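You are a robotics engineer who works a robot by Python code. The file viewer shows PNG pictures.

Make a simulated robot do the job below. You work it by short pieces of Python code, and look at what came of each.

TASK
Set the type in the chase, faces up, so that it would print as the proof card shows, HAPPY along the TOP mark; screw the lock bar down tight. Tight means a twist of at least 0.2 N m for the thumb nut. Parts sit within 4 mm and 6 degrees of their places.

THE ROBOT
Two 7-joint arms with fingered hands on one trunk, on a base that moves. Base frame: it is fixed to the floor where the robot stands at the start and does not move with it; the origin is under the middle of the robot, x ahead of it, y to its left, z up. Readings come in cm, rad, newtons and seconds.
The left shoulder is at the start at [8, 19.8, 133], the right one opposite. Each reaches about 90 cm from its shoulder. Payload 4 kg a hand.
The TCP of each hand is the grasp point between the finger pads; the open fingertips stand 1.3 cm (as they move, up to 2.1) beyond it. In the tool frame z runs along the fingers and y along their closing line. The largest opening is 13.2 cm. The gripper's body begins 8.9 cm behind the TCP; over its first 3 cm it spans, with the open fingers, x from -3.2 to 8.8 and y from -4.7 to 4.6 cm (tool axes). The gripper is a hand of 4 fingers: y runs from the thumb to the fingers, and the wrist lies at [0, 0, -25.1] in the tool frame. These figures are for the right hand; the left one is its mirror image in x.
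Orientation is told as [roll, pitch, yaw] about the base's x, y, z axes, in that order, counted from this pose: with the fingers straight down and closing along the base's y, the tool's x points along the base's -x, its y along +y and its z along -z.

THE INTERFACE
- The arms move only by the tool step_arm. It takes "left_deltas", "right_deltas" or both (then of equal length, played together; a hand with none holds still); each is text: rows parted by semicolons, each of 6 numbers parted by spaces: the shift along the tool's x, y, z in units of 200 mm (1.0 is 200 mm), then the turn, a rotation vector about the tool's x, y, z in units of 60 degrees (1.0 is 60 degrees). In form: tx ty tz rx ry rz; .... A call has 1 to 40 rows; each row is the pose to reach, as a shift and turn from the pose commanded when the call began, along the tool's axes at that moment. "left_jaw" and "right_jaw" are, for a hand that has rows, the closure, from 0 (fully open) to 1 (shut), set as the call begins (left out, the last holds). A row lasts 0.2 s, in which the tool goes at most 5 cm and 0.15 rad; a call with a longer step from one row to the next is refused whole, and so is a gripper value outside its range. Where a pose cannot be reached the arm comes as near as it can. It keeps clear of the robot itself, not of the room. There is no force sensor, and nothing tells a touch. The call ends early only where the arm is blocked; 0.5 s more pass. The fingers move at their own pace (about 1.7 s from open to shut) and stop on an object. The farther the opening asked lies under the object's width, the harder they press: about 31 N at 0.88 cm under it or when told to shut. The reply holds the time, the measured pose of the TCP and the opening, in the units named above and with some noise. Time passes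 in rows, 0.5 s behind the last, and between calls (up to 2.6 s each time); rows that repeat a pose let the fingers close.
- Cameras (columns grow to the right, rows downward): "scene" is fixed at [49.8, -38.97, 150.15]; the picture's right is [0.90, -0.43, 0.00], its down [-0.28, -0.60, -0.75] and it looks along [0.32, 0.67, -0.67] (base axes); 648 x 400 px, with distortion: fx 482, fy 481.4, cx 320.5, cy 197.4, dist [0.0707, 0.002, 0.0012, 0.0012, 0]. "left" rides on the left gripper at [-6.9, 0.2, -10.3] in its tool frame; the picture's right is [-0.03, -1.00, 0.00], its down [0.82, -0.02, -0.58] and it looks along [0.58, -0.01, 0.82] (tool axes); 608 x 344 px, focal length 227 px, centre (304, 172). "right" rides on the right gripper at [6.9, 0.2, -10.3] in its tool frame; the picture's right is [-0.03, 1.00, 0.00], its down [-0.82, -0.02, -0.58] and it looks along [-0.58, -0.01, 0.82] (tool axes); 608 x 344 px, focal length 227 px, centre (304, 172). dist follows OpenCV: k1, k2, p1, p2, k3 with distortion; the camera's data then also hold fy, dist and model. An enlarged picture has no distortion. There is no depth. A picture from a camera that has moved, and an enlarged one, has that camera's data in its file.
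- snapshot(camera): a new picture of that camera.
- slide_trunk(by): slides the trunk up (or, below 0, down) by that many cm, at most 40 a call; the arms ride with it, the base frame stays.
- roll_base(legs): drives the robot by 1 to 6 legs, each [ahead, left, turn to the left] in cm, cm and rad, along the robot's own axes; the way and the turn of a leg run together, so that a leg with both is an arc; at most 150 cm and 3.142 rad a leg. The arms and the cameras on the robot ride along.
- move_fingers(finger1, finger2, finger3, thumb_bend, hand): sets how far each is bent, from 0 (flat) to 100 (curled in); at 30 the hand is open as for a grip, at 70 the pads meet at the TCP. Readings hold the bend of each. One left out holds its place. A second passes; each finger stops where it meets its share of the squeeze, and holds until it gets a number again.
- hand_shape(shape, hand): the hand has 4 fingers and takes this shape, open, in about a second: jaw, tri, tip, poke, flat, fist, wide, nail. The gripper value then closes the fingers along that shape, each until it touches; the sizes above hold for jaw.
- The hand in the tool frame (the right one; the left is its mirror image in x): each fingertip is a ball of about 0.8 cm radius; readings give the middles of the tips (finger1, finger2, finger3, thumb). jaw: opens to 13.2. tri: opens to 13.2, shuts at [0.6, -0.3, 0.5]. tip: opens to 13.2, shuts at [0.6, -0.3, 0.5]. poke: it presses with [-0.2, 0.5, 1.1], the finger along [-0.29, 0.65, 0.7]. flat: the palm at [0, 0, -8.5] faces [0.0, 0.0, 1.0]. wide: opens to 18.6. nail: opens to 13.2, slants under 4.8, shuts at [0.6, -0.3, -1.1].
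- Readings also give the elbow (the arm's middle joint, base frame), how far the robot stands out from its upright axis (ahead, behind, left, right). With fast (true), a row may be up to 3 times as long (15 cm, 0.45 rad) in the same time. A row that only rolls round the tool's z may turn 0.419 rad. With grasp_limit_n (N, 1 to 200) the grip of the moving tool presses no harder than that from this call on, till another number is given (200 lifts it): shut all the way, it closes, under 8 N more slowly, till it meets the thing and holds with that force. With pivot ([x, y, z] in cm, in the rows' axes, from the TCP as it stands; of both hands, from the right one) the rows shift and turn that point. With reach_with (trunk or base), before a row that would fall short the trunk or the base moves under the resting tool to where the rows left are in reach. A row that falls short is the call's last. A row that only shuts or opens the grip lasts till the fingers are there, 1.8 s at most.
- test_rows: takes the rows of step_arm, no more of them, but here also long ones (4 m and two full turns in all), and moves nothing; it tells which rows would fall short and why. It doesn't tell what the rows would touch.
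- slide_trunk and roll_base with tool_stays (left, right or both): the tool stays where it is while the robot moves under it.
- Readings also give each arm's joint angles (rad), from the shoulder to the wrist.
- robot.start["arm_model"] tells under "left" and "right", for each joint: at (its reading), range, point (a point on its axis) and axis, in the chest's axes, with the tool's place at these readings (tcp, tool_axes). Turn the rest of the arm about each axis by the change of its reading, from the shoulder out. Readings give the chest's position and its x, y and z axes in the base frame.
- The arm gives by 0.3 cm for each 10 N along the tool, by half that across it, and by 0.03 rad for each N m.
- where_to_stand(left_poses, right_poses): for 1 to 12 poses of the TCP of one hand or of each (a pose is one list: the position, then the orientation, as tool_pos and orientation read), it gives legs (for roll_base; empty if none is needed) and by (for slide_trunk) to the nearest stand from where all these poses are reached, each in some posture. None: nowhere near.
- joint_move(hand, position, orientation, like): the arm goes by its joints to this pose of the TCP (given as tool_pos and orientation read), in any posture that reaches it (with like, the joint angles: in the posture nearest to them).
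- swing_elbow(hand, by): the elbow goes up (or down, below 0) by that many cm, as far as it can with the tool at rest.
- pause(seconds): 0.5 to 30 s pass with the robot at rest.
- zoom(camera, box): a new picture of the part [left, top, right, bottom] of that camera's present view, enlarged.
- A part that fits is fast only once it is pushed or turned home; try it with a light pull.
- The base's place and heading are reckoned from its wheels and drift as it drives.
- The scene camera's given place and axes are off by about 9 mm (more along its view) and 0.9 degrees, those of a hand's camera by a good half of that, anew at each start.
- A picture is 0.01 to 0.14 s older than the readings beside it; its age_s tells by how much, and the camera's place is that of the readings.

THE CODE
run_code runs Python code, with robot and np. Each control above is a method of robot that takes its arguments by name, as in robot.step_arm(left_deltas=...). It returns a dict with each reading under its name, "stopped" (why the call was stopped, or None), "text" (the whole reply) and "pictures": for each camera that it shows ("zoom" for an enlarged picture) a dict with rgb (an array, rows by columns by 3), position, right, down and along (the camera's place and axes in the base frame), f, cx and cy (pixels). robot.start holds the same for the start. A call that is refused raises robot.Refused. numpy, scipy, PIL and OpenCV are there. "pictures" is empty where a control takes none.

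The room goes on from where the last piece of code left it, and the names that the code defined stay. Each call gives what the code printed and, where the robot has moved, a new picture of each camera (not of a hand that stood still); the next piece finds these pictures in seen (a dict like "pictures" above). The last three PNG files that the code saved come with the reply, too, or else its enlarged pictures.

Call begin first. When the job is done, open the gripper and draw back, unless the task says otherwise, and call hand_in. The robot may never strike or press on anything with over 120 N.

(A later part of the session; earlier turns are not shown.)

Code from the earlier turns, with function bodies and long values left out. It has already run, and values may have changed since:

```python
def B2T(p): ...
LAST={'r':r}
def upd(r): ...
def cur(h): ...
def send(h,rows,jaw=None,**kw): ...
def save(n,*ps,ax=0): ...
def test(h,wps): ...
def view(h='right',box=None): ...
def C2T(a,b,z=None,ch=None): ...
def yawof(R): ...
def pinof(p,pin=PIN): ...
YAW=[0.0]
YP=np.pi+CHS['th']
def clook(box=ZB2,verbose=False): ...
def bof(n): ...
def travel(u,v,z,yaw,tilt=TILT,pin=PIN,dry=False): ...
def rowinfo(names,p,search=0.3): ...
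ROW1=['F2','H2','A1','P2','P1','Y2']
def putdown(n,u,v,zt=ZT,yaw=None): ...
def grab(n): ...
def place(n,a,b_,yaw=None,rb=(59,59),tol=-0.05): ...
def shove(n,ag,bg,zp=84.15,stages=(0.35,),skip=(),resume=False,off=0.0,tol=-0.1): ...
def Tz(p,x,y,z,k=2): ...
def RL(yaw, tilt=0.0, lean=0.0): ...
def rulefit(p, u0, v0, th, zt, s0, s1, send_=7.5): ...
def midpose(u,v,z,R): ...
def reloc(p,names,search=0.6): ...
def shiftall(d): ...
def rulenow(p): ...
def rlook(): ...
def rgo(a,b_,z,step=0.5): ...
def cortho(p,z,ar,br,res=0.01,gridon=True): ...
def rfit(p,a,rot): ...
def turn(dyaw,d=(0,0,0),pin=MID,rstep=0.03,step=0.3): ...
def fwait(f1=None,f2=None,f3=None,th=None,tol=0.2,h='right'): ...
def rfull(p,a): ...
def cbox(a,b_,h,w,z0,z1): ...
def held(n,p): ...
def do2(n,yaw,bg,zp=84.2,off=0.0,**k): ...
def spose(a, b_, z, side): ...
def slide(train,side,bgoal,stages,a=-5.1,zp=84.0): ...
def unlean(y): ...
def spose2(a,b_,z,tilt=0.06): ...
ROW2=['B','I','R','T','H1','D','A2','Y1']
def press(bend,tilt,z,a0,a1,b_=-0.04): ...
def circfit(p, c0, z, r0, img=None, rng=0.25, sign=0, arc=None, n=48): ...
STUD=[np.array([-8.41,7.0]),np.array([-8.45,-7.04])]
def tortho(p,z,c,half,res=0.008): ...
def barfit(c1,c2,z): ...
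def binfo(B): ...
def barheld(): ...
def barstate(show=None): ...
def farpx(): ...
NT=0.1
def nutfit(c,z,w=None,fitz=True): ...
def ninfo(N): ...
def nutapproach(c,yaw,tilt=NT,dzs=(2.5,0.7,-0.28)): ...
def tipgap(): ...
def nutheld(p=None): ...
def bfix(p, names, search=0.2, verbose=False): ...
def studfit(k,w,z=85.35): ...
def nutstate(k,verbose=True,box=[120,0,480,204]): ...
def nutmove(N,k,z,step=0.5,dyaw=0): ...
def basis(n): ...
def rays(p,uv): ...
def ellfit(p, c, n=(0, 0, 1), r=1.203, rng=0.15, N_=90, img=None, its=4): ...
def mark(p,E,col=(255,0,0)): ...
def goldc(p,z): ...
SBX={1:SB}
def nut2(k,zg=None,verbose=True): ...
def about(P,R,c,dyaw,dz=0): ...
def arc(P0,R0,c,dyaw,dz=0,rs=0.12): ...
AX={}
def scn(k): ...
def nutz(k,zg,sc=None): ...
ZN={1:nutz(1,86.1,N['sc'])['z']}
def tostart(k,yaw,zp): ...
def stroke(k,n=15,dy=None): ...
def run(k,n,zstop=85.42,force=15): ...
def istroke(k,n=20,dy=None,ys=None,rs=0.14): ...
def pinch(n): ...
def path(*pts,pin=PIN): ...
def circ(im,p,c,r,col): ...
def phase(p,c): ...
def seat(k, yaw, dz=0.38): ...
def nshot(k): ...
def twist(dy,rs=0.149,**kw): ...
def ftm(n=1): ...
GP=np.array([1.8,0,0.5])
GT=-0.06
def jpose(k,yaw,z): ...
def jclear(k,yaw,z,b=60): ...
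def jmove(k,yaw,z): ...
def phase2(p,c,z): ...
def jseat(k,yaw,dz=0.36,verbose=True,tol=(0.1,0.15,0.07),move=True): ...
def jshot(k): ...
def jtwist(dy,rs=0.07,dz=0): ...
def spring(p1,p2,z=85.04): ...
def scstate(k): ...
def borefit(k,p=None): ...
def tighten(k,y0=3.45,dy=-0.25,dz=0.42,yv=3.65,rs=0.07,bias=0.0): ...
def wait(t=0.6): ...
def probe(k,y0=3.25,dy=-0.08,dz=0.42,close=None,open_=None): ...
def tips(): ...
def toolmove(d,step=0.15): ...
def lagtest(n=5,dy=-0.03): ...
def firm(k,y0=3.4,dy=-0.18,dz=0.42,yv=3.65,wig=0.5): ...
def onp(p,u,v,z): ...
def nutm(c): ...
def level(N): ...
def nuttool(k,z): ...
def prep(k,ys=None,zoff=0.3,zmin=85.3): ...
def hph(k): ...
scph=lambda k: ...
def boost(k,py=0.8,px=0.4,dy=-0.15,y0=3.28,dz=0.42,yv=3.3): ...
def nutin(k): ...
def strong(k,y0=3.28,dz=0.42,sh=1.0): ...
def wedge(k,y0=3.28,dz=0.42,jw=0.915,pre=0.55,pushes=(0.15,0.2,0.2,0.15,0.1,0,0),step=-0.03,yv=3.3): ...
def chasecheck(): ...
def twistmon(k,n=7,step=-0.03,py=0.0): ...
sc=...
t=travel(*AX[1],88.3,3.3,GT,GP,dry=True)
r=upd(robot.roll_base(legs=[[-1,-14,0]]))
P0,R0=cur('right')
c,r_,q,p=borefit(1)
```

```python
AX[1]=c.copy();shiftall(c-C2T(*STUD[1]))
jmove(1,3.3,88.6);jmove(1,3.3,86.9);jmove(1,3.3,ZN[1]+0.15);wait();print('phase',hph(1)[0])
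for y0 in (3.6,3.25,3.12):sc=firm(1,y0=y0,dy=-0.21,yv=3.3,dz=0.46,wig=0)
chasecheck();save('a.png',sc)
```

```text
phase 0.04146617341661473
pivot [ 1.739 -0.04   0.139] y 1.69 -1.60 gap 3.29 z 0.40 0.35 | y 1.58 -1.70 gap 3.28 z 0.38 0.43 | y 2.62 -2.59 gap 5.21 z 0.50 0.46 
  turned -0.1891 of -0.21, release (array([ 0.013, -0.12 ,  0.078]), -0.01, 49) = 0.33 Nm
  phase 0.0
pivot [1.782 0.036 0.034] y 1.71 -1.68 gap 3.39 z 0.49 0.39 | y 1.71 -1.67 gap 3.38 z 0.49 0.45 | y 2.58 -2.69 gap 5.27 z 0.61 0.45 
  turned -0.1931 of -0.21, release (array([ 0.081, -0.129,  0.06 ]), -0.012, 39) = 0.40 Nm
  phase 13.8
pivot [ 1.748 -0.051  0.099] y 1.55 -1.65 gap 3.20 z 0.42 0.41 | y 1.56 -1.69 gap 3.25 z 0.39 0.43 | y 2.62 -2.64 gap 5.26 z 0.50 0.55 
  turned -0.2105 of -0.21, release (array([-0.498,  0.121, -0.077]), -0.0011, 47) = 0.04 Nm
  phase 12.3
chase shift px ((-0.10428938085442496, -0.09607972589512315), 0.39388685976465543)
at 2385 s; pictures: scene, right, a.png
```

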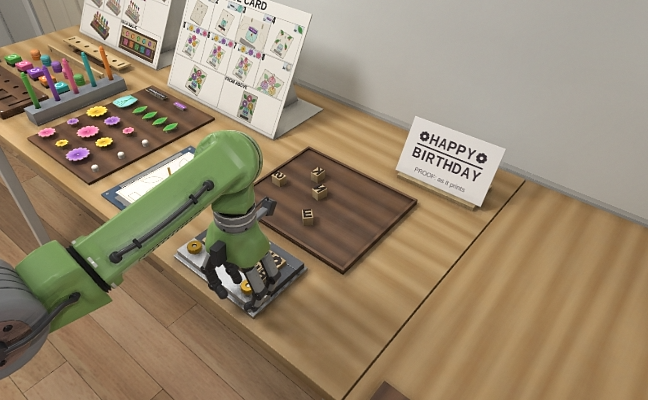

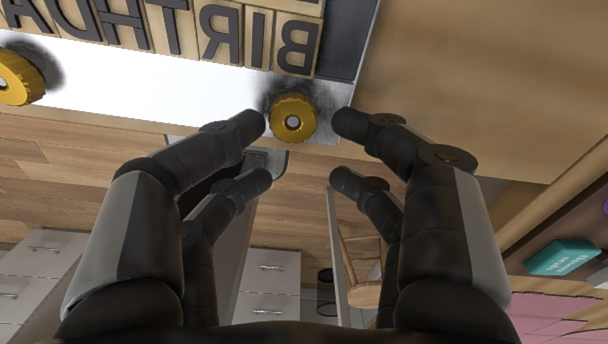

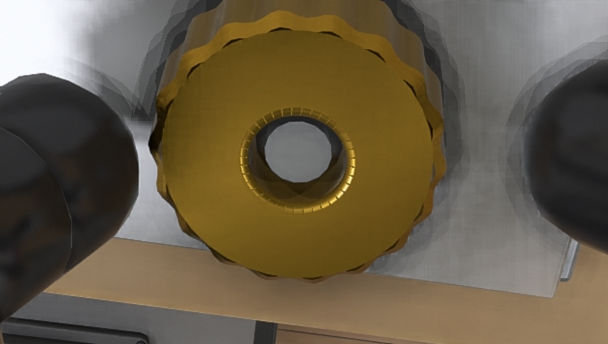

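```python
jmove(1,3.2,88.5);send('right',[np.zeros(6)],0.1);wait(1)
s=C2T(-5.5,-1);t=travel(s[0]+1,s[1]-3,90.5,YP,NT,dry=True);print(t)
travel(s[0]+1,s[1]-3,90.5,YP,NT);travel(s[0],s[1],90.5,YP,NT);wait()
p=clook([130,30,478,227],verbose=True);rowinfo(ROW1+ROW2,p,0.4)
save('a.png',cortho(p,84.85,(-11,2.5),(-10.5,10.5),res=0.016,gridon=False))
save('b.png',view('scene',[160,195,320,325]))
save('c.png',view('scene',[380,105,520,215]))
```

```text
every row is in reach
  pose fix top [ 0.09  -0.211  0.133] 0.97
  F2 a -1.25 b -6.40 rot 0.1 zt 84.85 sc 0.99
  H2 a -1.24 b -4.13 rot -0.2 zt 84.85 sc 0.94
  A1 a -1.24 b -2.12 rot -0.3 zt 84.85 sc 0.97
  P2 a -1.23 b -0.15 rot 0.6 zt 84.85 sc 0.97
  P1 a -1.25 b 1.86 rot 0.0 zt 84.85 sc 0.96
  Y2 a -1.22 b 3.89 rot -0.1 zt 84.85 sc 0.96
  F1 a -1.23 b 6.26 rot -0.1 zt 84.85 sc 0.97
  B a -5.00 b -6.71 rot -1.2 zt 84.85 sc 0.92
  I a -4.98 b -4.96 rot 178.5 zt 84.85 sc 0.97
  R a -4.99 b -3.34 rot -0.7 zt 84.85 sc 0.91
  T a -5.01 b -1.34 rot -0.0 zt 84.85 sc 0.95
  H1 a -4.99 b 0.71 rot 179.9 zt 84.85 sc 0.96
  D a -4.96 b 2.73 rot -2.9 zt 84.85 sc 0.91
  A2 a -4.96 b 4.71 rot 0.8 zt 84.85 sc 0.95
  Y1 a -4.96 b 6.69 rot 0.0 zt 84.85 sc 0.93
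at 2392 s; pictures: scene, right, a.png, b.png, c.png
```

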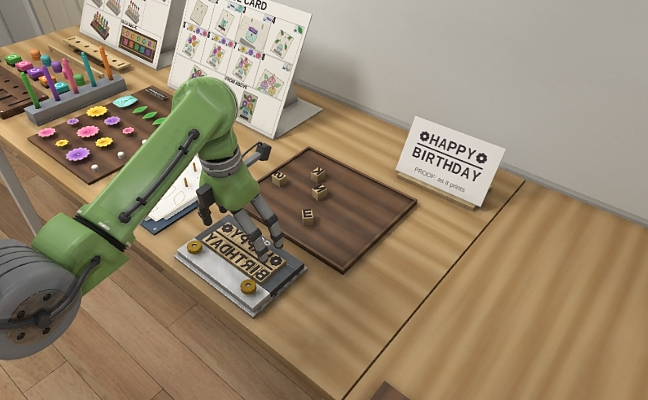

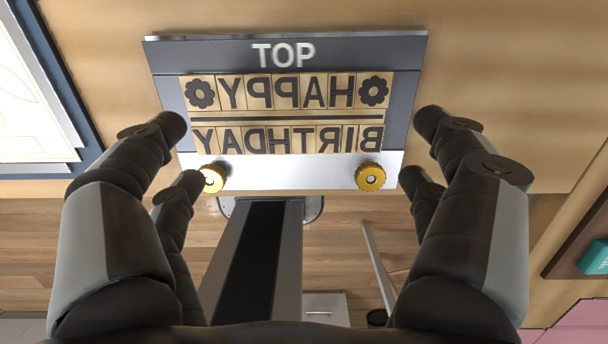

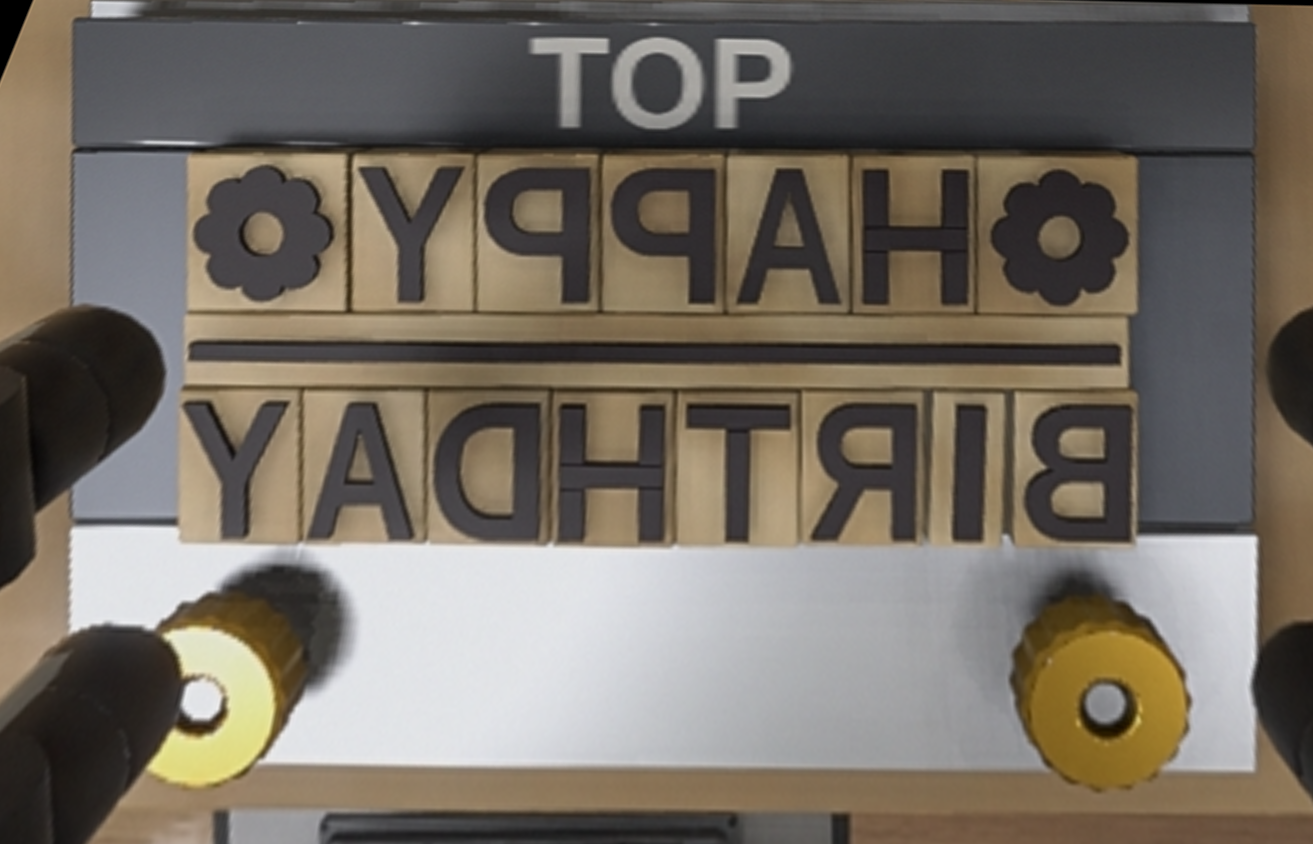

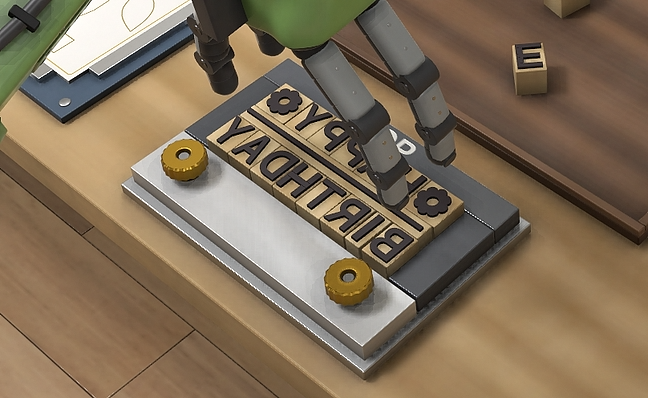

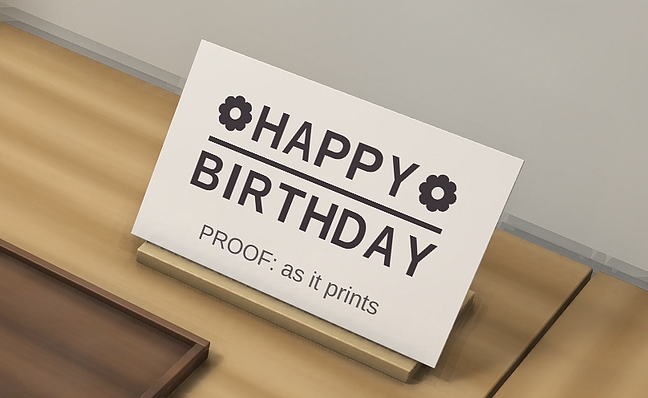

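```python
send('right',[np.zeros(6)],0.0);send('left',[np.zeros(6)],0.0)
r=upd(robot.slide_trunk(by=7));print(r['stopped'],r['trunk travel left (down, up)'])
r=upd(robot.roll_base(legs=[[-20,0,0]]));print(r['stopped'],r['robot x, y, heading']);wait(2)
print(B2T(cur('right')[0]),B2T(cur('left')[0]),r['right_width'],r['left_width'])
chasecheck()
for k in (0,1):
    a=view('scene',SBX[k]);save('n%d.png'%k,a)
save('b.png',view('scene',[150,130,430,330]))
```

```text
None [-82.8, 1.2]
None [-0.43, 7.18, 0.431]
[46.462 -9.988 98.05 ] [  5.166  63.633 103.   ] 13.07 13.2
chase shift px ((-0.02950078021228819, 0.0079667018731584), 0.8923107954859734)
at 2400 s; pictures: scene, right, left, n0.png, n1.png, b.png
```

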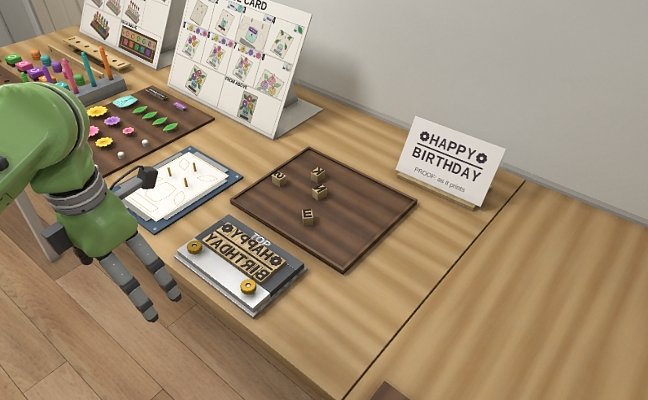

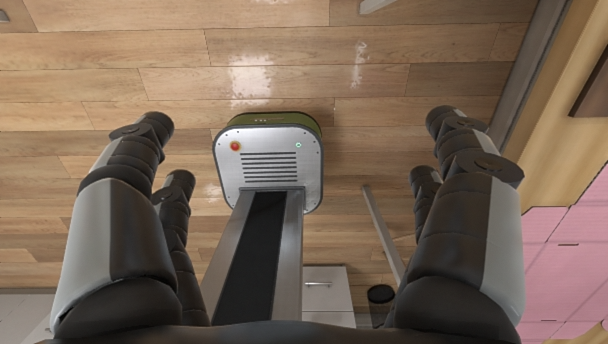

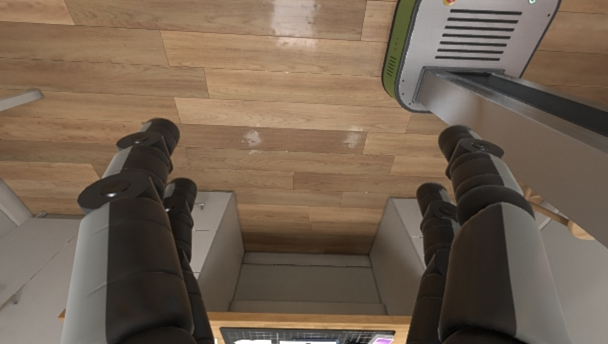

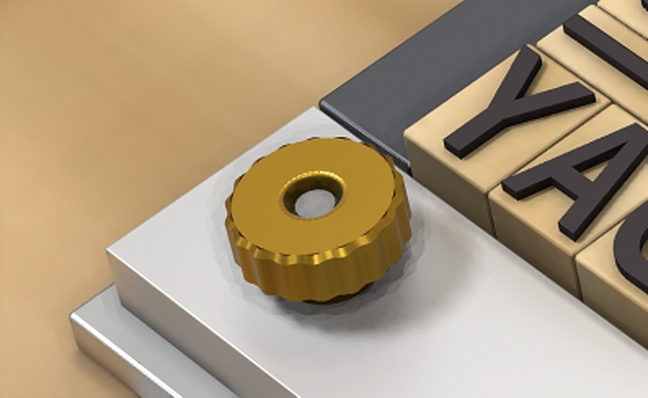

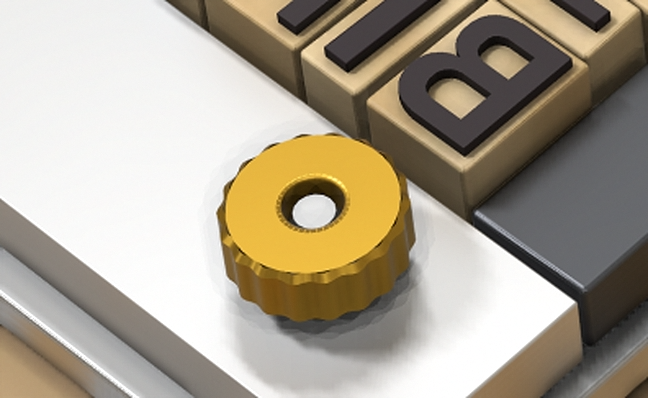

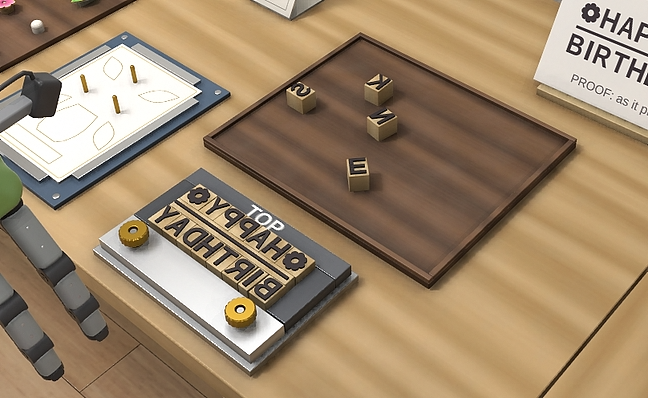

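Request:
hand_in()

```text
Handed in.
```

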